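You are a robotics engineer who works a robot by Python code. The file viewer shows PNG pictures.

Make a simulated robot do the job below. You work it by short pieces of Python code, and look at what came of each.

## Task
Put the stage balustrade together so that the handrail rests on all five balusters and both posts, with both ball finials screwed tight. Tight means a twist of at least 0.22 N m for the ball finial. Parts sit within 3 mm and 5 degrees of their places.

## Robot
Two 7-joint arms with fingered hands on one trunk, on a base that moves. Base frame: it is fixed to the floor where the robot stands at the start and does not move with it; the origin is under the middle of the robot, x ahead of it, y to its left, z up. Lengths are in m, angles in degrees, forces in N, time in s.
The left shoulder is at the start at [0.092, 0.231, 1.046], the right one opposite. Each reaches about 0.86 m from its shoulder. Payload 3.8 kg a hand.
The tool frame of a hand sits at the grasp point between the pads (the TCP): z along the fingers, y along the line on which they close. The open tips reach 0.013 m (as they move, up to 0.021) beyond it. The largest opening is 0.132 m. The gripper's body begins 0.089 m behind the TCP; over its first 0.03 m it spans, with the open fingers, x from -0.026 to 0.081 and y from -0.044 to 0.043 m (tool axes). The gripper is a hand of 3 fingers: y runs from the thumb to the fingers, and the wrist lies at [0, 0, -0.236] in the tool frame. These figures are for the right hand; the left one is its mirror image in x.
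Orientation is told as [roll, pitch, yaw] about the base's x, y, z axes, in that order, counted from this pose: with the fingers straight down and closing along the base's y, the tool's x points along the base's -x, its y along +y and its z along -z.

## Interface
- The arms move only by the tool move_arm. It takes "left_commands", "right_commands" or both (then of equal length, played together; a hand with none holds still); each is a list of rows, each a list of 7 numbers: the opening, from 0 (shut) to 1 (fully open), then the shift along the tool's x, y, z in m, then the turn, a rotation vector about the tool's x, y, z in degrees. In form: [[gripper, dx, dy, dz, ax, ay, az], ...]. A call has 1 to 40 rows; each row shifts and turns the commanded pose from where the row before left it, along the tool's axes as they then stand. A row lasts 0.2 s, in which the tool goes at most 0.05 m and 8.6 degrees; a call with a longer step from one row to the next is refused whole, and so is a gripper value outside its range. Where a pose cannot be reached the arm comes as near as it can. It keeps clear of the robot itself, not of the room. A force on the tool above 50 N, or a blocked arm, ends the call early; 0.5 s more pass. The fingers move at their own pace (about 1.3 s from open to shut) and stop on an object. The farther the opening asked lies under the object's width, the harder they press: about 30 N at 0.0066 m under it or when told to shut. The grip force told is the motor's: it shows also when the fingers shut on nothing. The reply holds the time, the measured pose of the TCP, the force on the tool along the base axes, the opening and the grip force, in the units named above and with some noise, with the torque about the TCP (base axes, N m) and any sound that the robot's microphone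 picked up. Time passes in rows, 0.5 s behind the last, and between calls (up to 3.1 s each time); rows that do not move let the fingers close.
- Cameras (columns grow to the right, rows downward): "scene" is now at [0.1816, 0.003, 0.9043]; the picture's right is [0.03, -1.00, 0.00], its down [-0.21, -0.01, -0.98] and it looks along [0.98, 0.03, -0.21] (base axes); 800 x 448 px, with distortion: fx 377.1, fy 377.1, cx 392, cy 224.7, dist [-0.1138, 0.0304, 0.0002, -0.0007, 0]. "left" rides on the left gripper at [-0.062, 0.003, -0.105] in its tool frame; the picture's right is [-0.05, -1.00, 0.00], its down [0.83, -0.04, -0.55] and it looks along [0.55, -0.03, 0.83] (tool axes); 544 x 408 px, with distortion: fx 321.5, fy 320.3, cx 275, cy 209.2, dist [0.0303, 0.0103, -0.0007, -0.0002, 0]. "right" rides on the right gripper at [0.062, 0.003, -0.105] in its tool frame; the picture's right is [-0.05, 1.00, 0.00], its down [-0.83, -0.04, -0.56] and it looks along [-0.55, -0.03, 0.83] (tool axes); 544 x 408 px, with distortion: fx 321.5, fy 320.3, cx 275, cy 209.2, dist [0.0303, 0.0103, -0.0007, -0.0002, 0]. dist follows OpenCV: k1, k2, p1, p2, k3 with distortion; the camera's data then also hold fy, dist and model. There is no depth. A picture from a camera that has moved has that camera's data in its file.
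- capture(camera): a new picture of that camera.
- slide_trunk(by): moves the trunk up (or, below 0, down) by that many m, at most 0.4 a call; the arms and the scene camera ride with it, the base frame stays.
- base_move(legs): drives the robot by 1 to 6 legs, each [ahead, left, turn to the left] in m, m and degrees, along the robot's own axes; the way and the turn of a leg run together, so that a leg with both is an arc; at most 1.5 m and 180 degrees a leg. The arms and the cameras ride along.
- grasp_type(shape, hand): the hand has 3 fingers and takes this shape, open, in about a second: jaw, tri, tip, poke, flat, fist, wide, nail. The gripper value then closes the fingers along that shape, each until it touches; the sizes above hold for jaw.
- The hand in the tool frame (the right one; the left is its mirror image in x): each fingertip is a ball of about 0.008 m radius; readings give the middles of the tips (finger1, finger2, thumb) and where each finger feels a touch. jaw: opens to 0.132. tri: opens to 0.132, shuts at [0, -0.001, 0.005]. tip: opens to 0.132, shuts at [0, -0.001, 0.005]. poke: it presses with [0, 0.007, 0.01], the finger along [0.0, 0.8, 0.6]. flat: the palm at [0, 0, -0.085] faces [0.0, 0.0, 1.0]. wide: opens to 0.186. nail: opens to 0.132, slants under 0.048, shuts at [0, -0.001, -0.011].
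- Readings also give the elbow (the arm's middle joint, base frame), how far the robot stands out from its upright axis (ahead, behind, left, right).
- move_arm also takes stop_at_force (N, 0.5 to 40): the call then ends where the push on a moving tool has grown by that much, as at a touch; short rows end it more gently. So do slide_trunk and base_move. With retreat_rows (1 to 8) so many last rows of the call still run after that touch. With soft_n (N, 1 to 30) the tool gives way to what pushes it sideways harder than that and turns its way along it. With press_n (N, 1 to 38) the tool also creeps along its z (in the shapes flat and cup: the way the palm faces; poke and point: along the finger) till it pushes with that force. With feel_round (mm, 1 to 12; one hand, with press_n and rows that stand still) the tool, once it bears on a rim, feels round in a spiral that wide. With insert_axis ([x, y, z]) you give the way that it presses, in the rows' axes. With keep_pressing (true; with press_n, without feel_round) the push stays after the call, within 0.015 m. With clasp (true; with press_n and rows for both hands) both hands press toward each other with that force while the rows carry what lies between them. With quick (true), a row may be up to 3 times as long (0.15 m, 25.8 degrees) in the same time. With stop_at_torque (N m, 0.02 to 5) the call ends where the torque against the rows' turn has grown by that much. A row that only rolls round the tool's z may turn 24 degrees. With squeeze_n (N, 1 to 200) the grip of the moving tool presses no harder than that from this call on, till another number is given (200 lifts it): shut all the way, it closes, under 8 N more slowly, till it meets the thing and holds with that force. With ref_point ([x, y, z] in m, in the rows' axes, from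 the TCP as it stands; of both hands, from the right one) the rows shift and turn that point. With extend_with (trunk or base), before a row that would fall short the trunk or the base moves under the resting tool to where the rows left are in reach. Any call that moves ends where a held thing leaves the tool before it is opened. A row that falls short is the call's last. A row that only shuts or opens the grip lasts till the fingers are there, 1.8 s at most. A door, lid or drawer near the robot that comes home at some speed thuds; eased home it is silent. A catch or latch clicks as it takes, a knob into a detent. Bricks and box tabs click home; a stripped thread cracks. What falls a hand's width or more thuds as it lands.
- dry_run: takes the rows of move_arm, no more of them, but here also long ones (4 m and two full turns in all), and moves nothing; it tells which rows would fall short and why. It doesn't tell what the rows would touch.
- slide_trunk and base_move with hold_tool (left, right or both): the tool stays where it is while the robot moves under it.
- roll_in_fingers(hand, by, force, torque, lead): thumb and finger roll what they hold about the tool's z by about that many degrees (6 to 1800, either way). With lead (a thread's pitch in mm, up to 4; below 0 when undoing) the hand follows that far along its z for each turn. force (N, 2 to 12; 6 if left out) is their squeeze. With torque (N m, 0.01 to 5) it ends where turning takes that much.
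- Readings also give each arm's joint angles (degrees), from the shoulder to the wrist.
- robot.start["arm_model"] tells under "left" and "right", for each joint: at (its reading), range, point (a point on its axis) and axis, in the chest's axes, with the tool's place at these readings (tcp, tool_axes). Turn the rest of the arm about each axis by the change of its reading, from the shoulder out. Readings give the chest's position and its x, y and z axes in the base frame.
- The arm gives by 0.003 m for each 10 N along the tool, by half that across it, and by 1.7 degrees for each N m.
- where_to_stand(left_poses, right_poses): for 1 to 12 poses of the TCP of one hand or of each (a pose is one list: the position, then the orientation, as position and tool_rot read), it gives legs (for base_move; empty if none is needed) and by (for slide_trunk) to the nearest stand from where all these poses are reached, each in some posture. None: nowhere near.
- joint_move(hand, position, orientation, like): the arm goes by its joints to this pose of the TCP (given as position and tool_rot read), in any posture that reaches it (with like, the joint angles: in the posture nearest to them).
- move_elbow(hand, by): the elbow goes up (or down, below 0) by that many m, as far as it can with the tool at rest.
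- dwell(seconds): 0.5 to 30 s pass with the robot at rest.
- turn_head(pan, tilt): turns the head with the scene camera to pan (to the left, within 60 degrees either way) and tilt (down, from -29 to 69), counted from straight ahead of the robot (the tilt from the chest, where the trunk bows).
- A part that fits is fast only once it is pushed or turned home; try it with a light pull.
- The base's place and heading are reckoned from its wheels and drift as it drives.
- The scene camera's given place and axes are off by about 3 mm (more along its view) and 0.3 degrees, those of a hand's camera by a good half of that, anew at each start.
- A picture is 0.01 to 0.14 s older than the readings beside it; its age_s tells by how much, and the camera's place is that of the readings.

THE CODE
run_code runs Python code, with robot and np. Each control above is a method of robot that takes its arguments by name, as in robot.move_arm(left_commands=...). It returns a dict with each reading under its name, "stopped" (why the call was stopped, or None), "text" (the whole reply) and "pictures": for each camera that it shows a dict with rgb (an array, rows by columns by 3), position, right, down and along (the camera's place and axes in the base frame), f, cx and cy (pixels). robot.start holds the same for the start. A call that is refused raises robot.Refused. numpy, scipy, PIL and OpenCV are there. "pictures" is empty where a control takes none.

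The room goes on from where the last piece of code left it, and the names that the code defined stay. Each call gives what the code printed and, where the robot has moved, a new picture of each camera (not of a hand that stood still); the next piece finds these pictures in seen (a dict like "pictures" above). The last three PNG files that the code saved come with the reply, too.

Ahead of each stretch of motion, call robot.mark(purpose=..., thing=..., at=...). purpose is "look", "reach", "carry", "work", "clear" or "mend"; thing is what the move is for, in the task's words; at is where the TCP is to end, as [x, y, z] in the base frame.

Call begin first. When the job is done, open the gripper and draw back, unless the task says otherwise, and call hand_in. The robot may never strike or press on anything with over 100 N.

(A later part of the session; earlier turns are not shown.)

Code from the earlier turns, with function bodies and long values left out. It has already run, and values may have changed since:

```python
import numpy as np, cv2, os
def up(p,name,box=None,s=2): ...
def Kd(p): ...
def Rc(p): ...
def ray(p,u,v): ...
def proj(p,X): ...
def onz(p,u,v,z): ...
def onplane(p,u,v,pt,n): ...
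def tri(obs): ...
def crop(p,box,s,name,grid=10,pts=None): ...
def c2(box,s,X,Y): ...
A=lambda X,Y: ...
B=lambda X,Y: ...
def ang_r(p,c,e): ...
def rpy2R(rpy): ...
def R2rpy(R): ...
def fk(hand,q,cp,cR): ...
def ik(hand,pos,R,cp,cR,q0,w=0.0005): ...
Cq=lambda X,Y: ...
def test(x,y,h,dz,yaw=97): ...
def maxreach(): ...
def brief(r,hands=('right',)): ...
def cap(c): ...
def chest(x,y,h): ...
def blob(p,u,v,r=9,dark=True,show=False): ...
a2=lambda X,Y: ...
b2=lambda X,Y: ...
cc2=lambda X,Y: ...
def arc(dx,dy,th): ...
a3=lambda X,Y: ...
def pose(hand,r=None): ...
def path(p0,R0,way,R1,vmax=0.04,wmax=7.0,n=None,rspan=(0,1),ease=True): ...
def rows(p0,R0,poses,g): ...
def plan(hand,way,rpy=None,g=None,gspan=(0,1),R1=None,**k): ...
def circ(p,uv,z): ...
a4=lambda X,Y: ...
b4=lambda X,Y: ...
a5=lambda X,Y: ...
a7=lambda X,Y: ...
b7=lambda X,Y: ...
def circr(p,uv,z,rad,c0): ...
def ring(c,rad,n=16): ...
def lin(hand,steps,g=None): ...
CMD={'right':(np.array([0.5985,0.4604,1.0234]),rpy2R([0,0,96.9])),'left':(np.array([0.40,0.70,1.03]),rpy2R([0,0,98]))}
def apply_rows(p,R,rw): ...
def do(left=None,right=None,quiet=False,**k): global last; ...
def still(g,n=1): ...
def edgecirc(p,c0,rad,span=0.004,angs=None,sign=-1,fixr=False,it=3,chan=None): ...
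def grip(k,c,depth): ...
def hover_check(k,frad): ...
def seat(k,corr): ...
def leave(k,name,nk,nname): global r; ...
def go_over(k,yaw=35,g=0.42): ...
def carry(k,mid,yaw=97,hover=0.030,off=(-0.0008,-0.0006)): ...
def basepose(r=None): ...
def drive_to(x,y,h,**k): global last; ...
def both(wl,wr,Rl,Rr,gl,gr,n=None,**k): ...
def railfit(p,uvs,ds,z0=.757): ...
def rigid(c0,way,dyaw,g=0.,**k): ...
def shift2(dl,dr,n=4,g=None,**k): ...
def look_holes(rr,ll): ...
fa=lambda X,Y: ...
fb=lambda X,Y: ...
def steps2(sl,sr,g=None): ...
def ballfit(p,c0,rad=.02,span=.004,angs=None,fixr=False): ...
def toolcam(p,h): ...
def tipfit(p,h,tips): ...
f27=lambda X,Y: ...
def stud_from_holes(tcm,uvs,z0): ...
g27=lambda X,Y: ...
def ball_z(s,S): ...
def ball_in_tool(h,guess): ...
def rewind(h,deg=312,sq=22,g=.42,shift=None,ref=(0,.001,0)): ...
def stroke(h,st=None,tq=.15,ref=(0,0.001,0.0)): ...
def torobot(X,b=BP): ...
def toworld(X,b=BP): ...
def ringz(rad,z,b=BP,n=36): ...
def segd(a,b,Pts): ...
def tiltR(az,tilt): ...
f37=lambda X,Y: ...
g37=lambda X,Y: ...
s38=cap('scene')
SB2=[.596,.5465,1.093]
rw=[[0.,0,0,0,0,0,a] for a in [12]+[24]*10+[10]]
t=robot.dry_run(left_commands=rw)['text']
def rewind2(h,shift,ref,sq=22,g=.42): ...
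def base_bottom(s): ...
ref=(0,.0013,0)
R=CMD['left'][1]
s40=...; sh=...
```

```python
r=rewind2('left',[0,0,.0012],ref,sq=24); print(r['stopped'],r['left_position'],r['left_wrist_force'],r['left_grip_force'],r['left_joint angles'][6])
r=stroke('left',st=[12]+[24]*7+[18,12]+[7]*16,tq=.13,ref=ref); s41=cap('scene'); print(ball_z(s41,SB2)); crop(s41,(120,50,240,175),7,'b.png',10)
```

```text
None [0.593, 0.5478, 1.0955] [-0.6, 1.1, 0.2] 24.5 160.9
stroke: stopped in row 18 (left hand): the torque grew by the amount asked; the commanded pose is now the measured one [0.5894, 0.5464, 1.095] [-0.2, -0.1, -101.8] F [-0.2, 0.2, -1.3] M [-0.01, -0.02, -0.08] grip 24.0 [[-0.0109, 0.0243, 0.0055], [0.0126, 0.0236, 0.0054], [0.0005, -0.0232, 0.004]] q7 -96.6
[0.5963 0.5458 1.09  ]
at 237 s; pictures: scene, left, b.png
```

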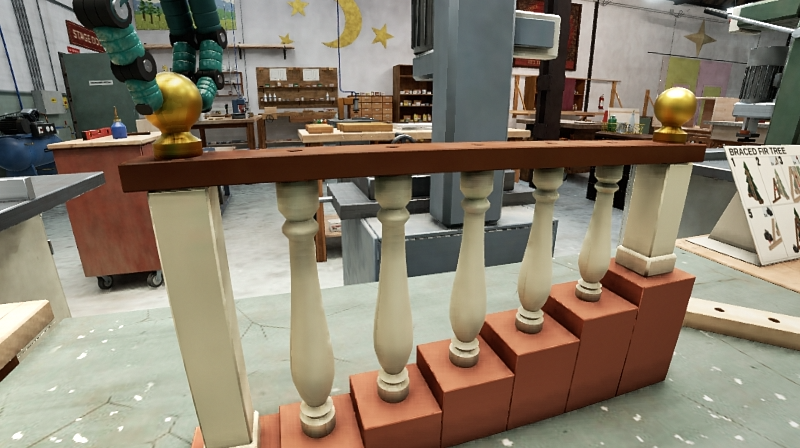

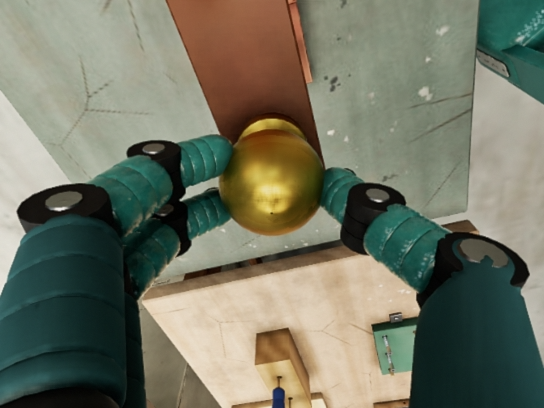

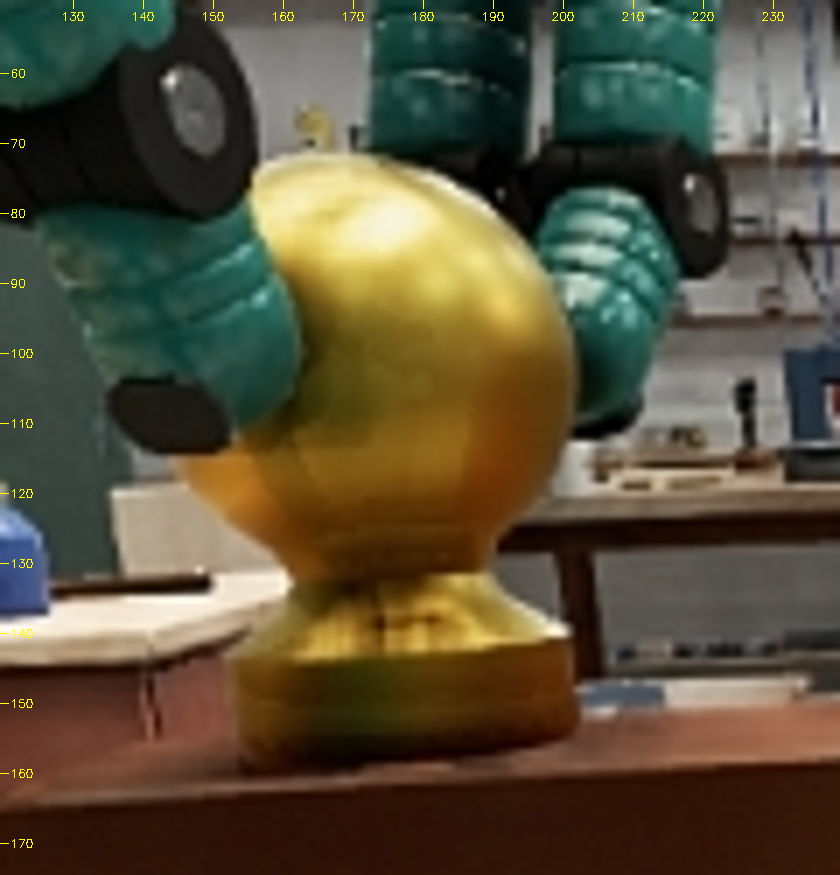

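```python
r=do(left=[[0.,0,0,0,0,0,1.5]]*12,stop_at_torque=0.48,ref_point=[0,.0013,0]); print([l for l in r['text'].split('\n') if not l.startswith(('left','right'))])
```

```text
t=241.2 stopped=None base=[0.1438, 0.533, -54.5] trunk=[-0.48, 0.002]
 left: p=[0.5909, 0.5463, 1.0961] rot=[-0.1, -0.1, -119.0] F=[-0.4, 0.8, -0.3] M=[-0.01, -0.02, 0.37] open=0.0309 grip=23.4 q=[111.4, 118.1, -84.2, 135.1, -64.0, 94.8, -114.1] elbow=[0.5888, 0.8418, 1.2932]
 left_touch: [[-0.0091, 0.0196, 0.0061], [0.0091, 0.0196, 0.0055], [-0.0006, -0.0168, 0.0048]]
 left joints allow a turn about the tool's z of: [50.0, -280.0]
['time: 241.2', 'trunk travel left (down, up): [-0.48, 0.002]', 'robot x, y, heading: [0.1438, 0.533, -54.5]', 'stands out: [0.484, 0.28, 0.622, 0.586]', 'chest position: [0.1323, 0.5452, 1.1814]', 'chest axes: [[0.5767, -0.8066, -0.1301], [0.8135, 0.5816, 0.0], [0.0757, -0.1058, 0.9915]]', 'head pan, tilt: [45.8, 18.0]']
at 241 s; pictures: scene, left
```

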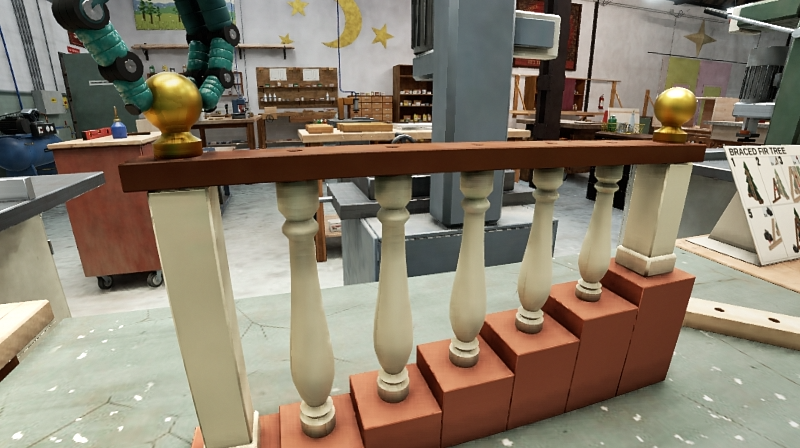

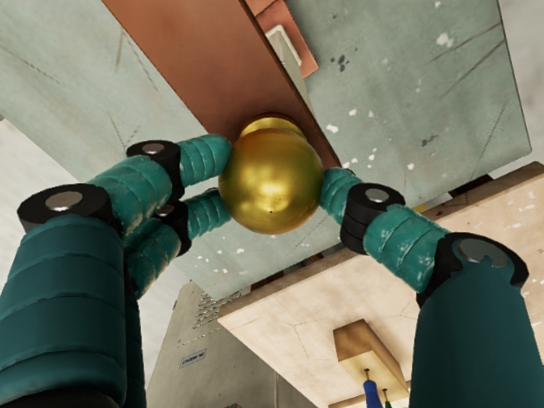

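```python
robot.mark(purpose="clear",thing="far ball finial",at=[0.51,0.39,1.19])
r=do(left=still(.5),quiet=True); CMD['left']=pose('left'); p,R=CMD['left']
rw=rows(p,R,path(p,R,[p+[0,0,.045],[0.575,0.50,1.175],[0.51,0.39,1.19]],rpy2R([0,0,-125]),vmax=.03,rspan=(.25,1)),.5)
t=robot.dry_run(left_commands=rw)['text']; print(t)
if t.startswith('every'): r=do(left=rw)
s42=cap('scene'); crop(s42,(100,60,420,230),5,'a.png',0); crop(s42,(420,70,740,240),5,'b.png',0); crop(s42,(180,240,720,448),3,'c.png',0)
print(ball_z(s42,SB2),ball_z(s42,[.6545,.0597,1.089]))
```

```text
every row is in reach
left fingertips at the last pose, as now bent (base frame): [[0.537, 0.356, 1.184], [0.55, 0.376, 1.185], [0.476, 0.413, 1.186]]
t=245.1 stopped=None base=[0.1438, 0.5331, -54.5] trunk=[-0.48, 0.002]
 left: p=[0.5093, 0.3894, 1.1902] rot=[0.0, 0.1, -125.3] F=[-0.5, 0.7, 0.4] M=[0.02, 0.01, 0.0] open=0.0656 grip=0.0 q=[122.6, 80.8, -77.8, 116.7, -54.4, 99.7, -95.7] elbow=[0.6339, 0.6523, 1.3586]
 left joints allow a turn about the tool's z of: [80.0, -280.0]
[0.5955 0.5478 1.0894] [0.6546 0.0598 1.0894]
at 245 s; pictures: scene, left, a.png, b.png, c.png
```

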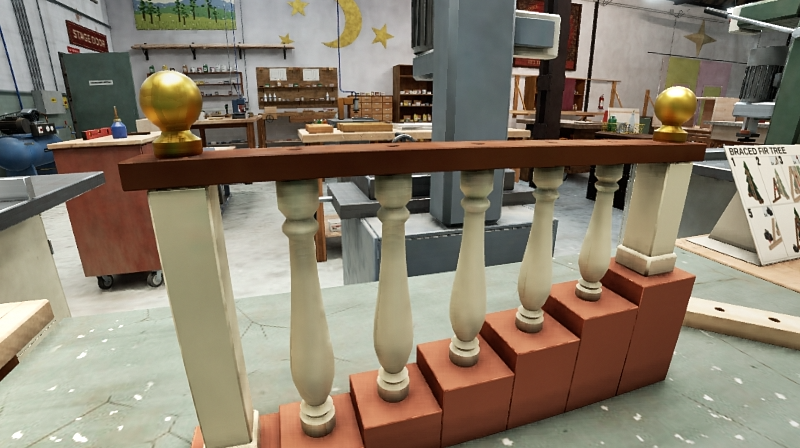

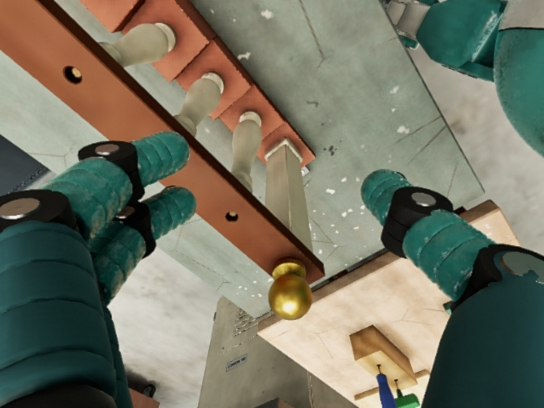

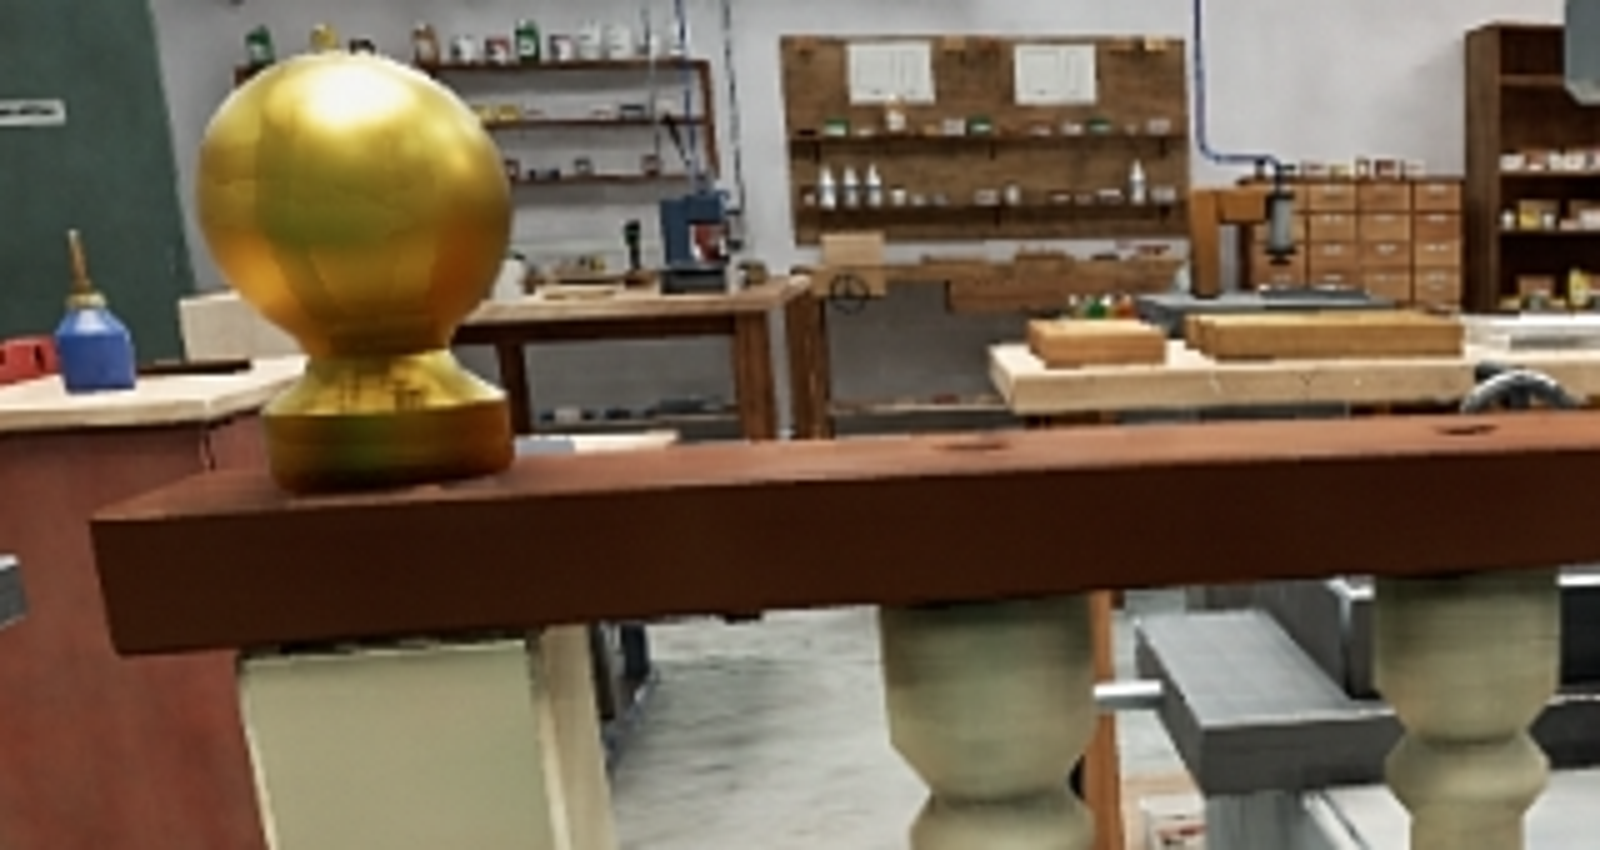

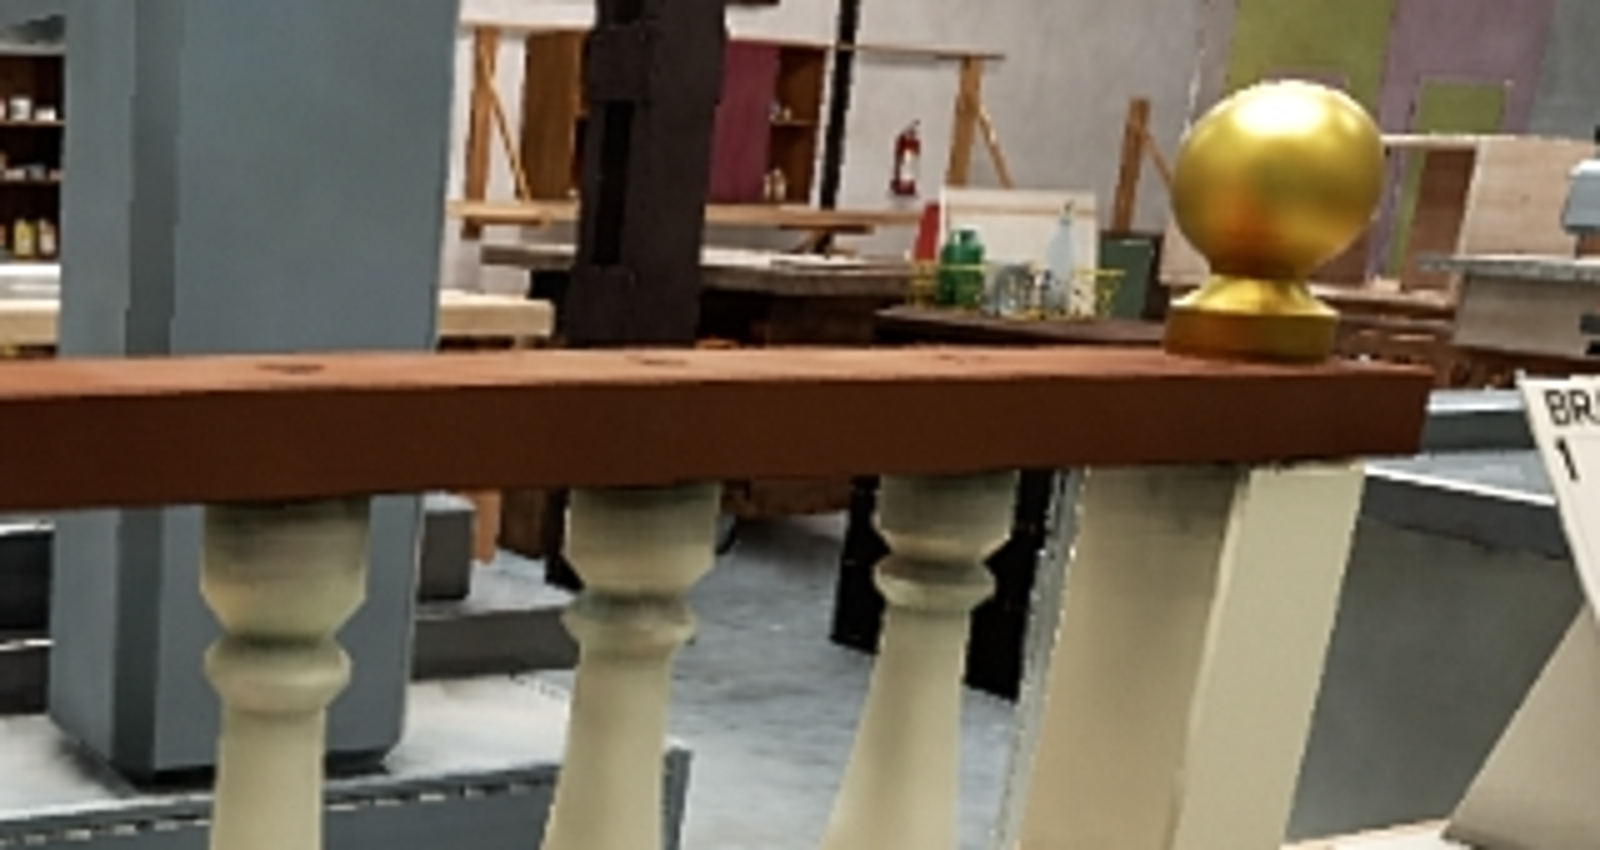

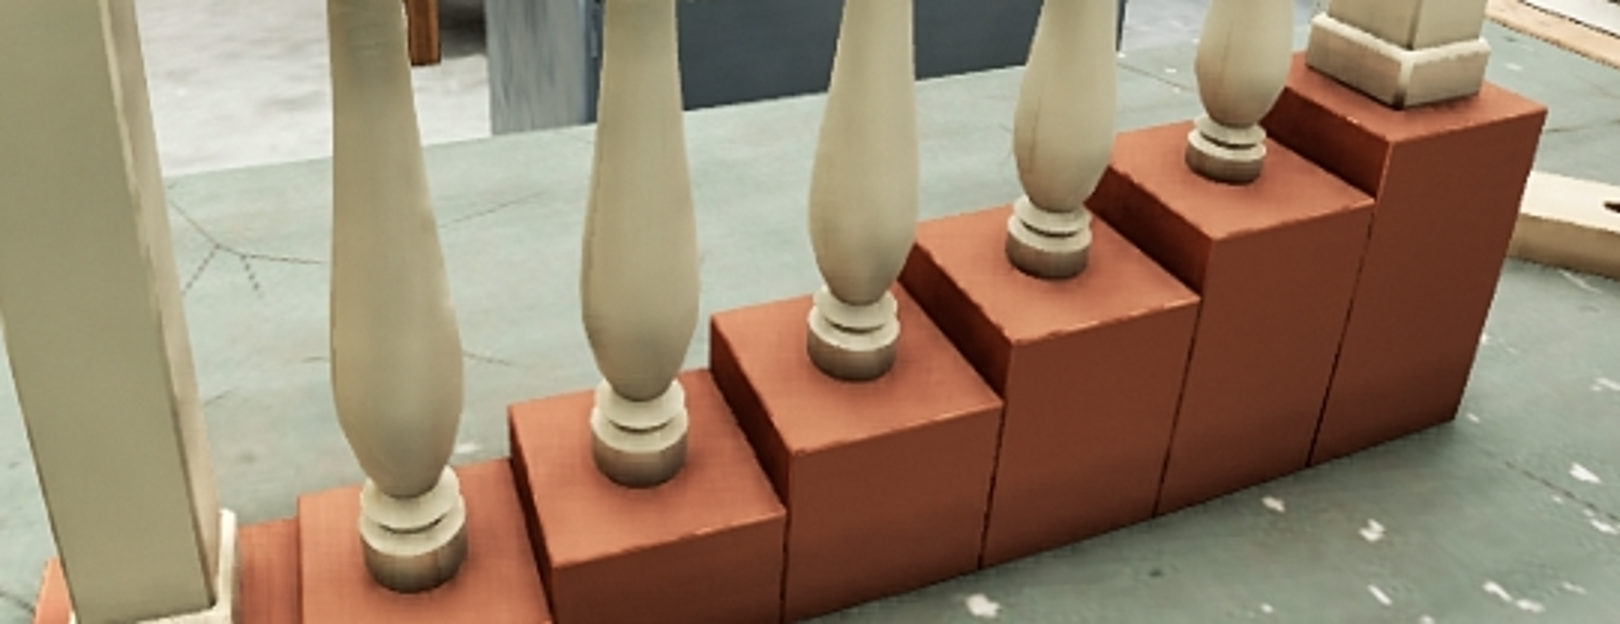

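Request:
hand_in()

```text
Handed in.
```

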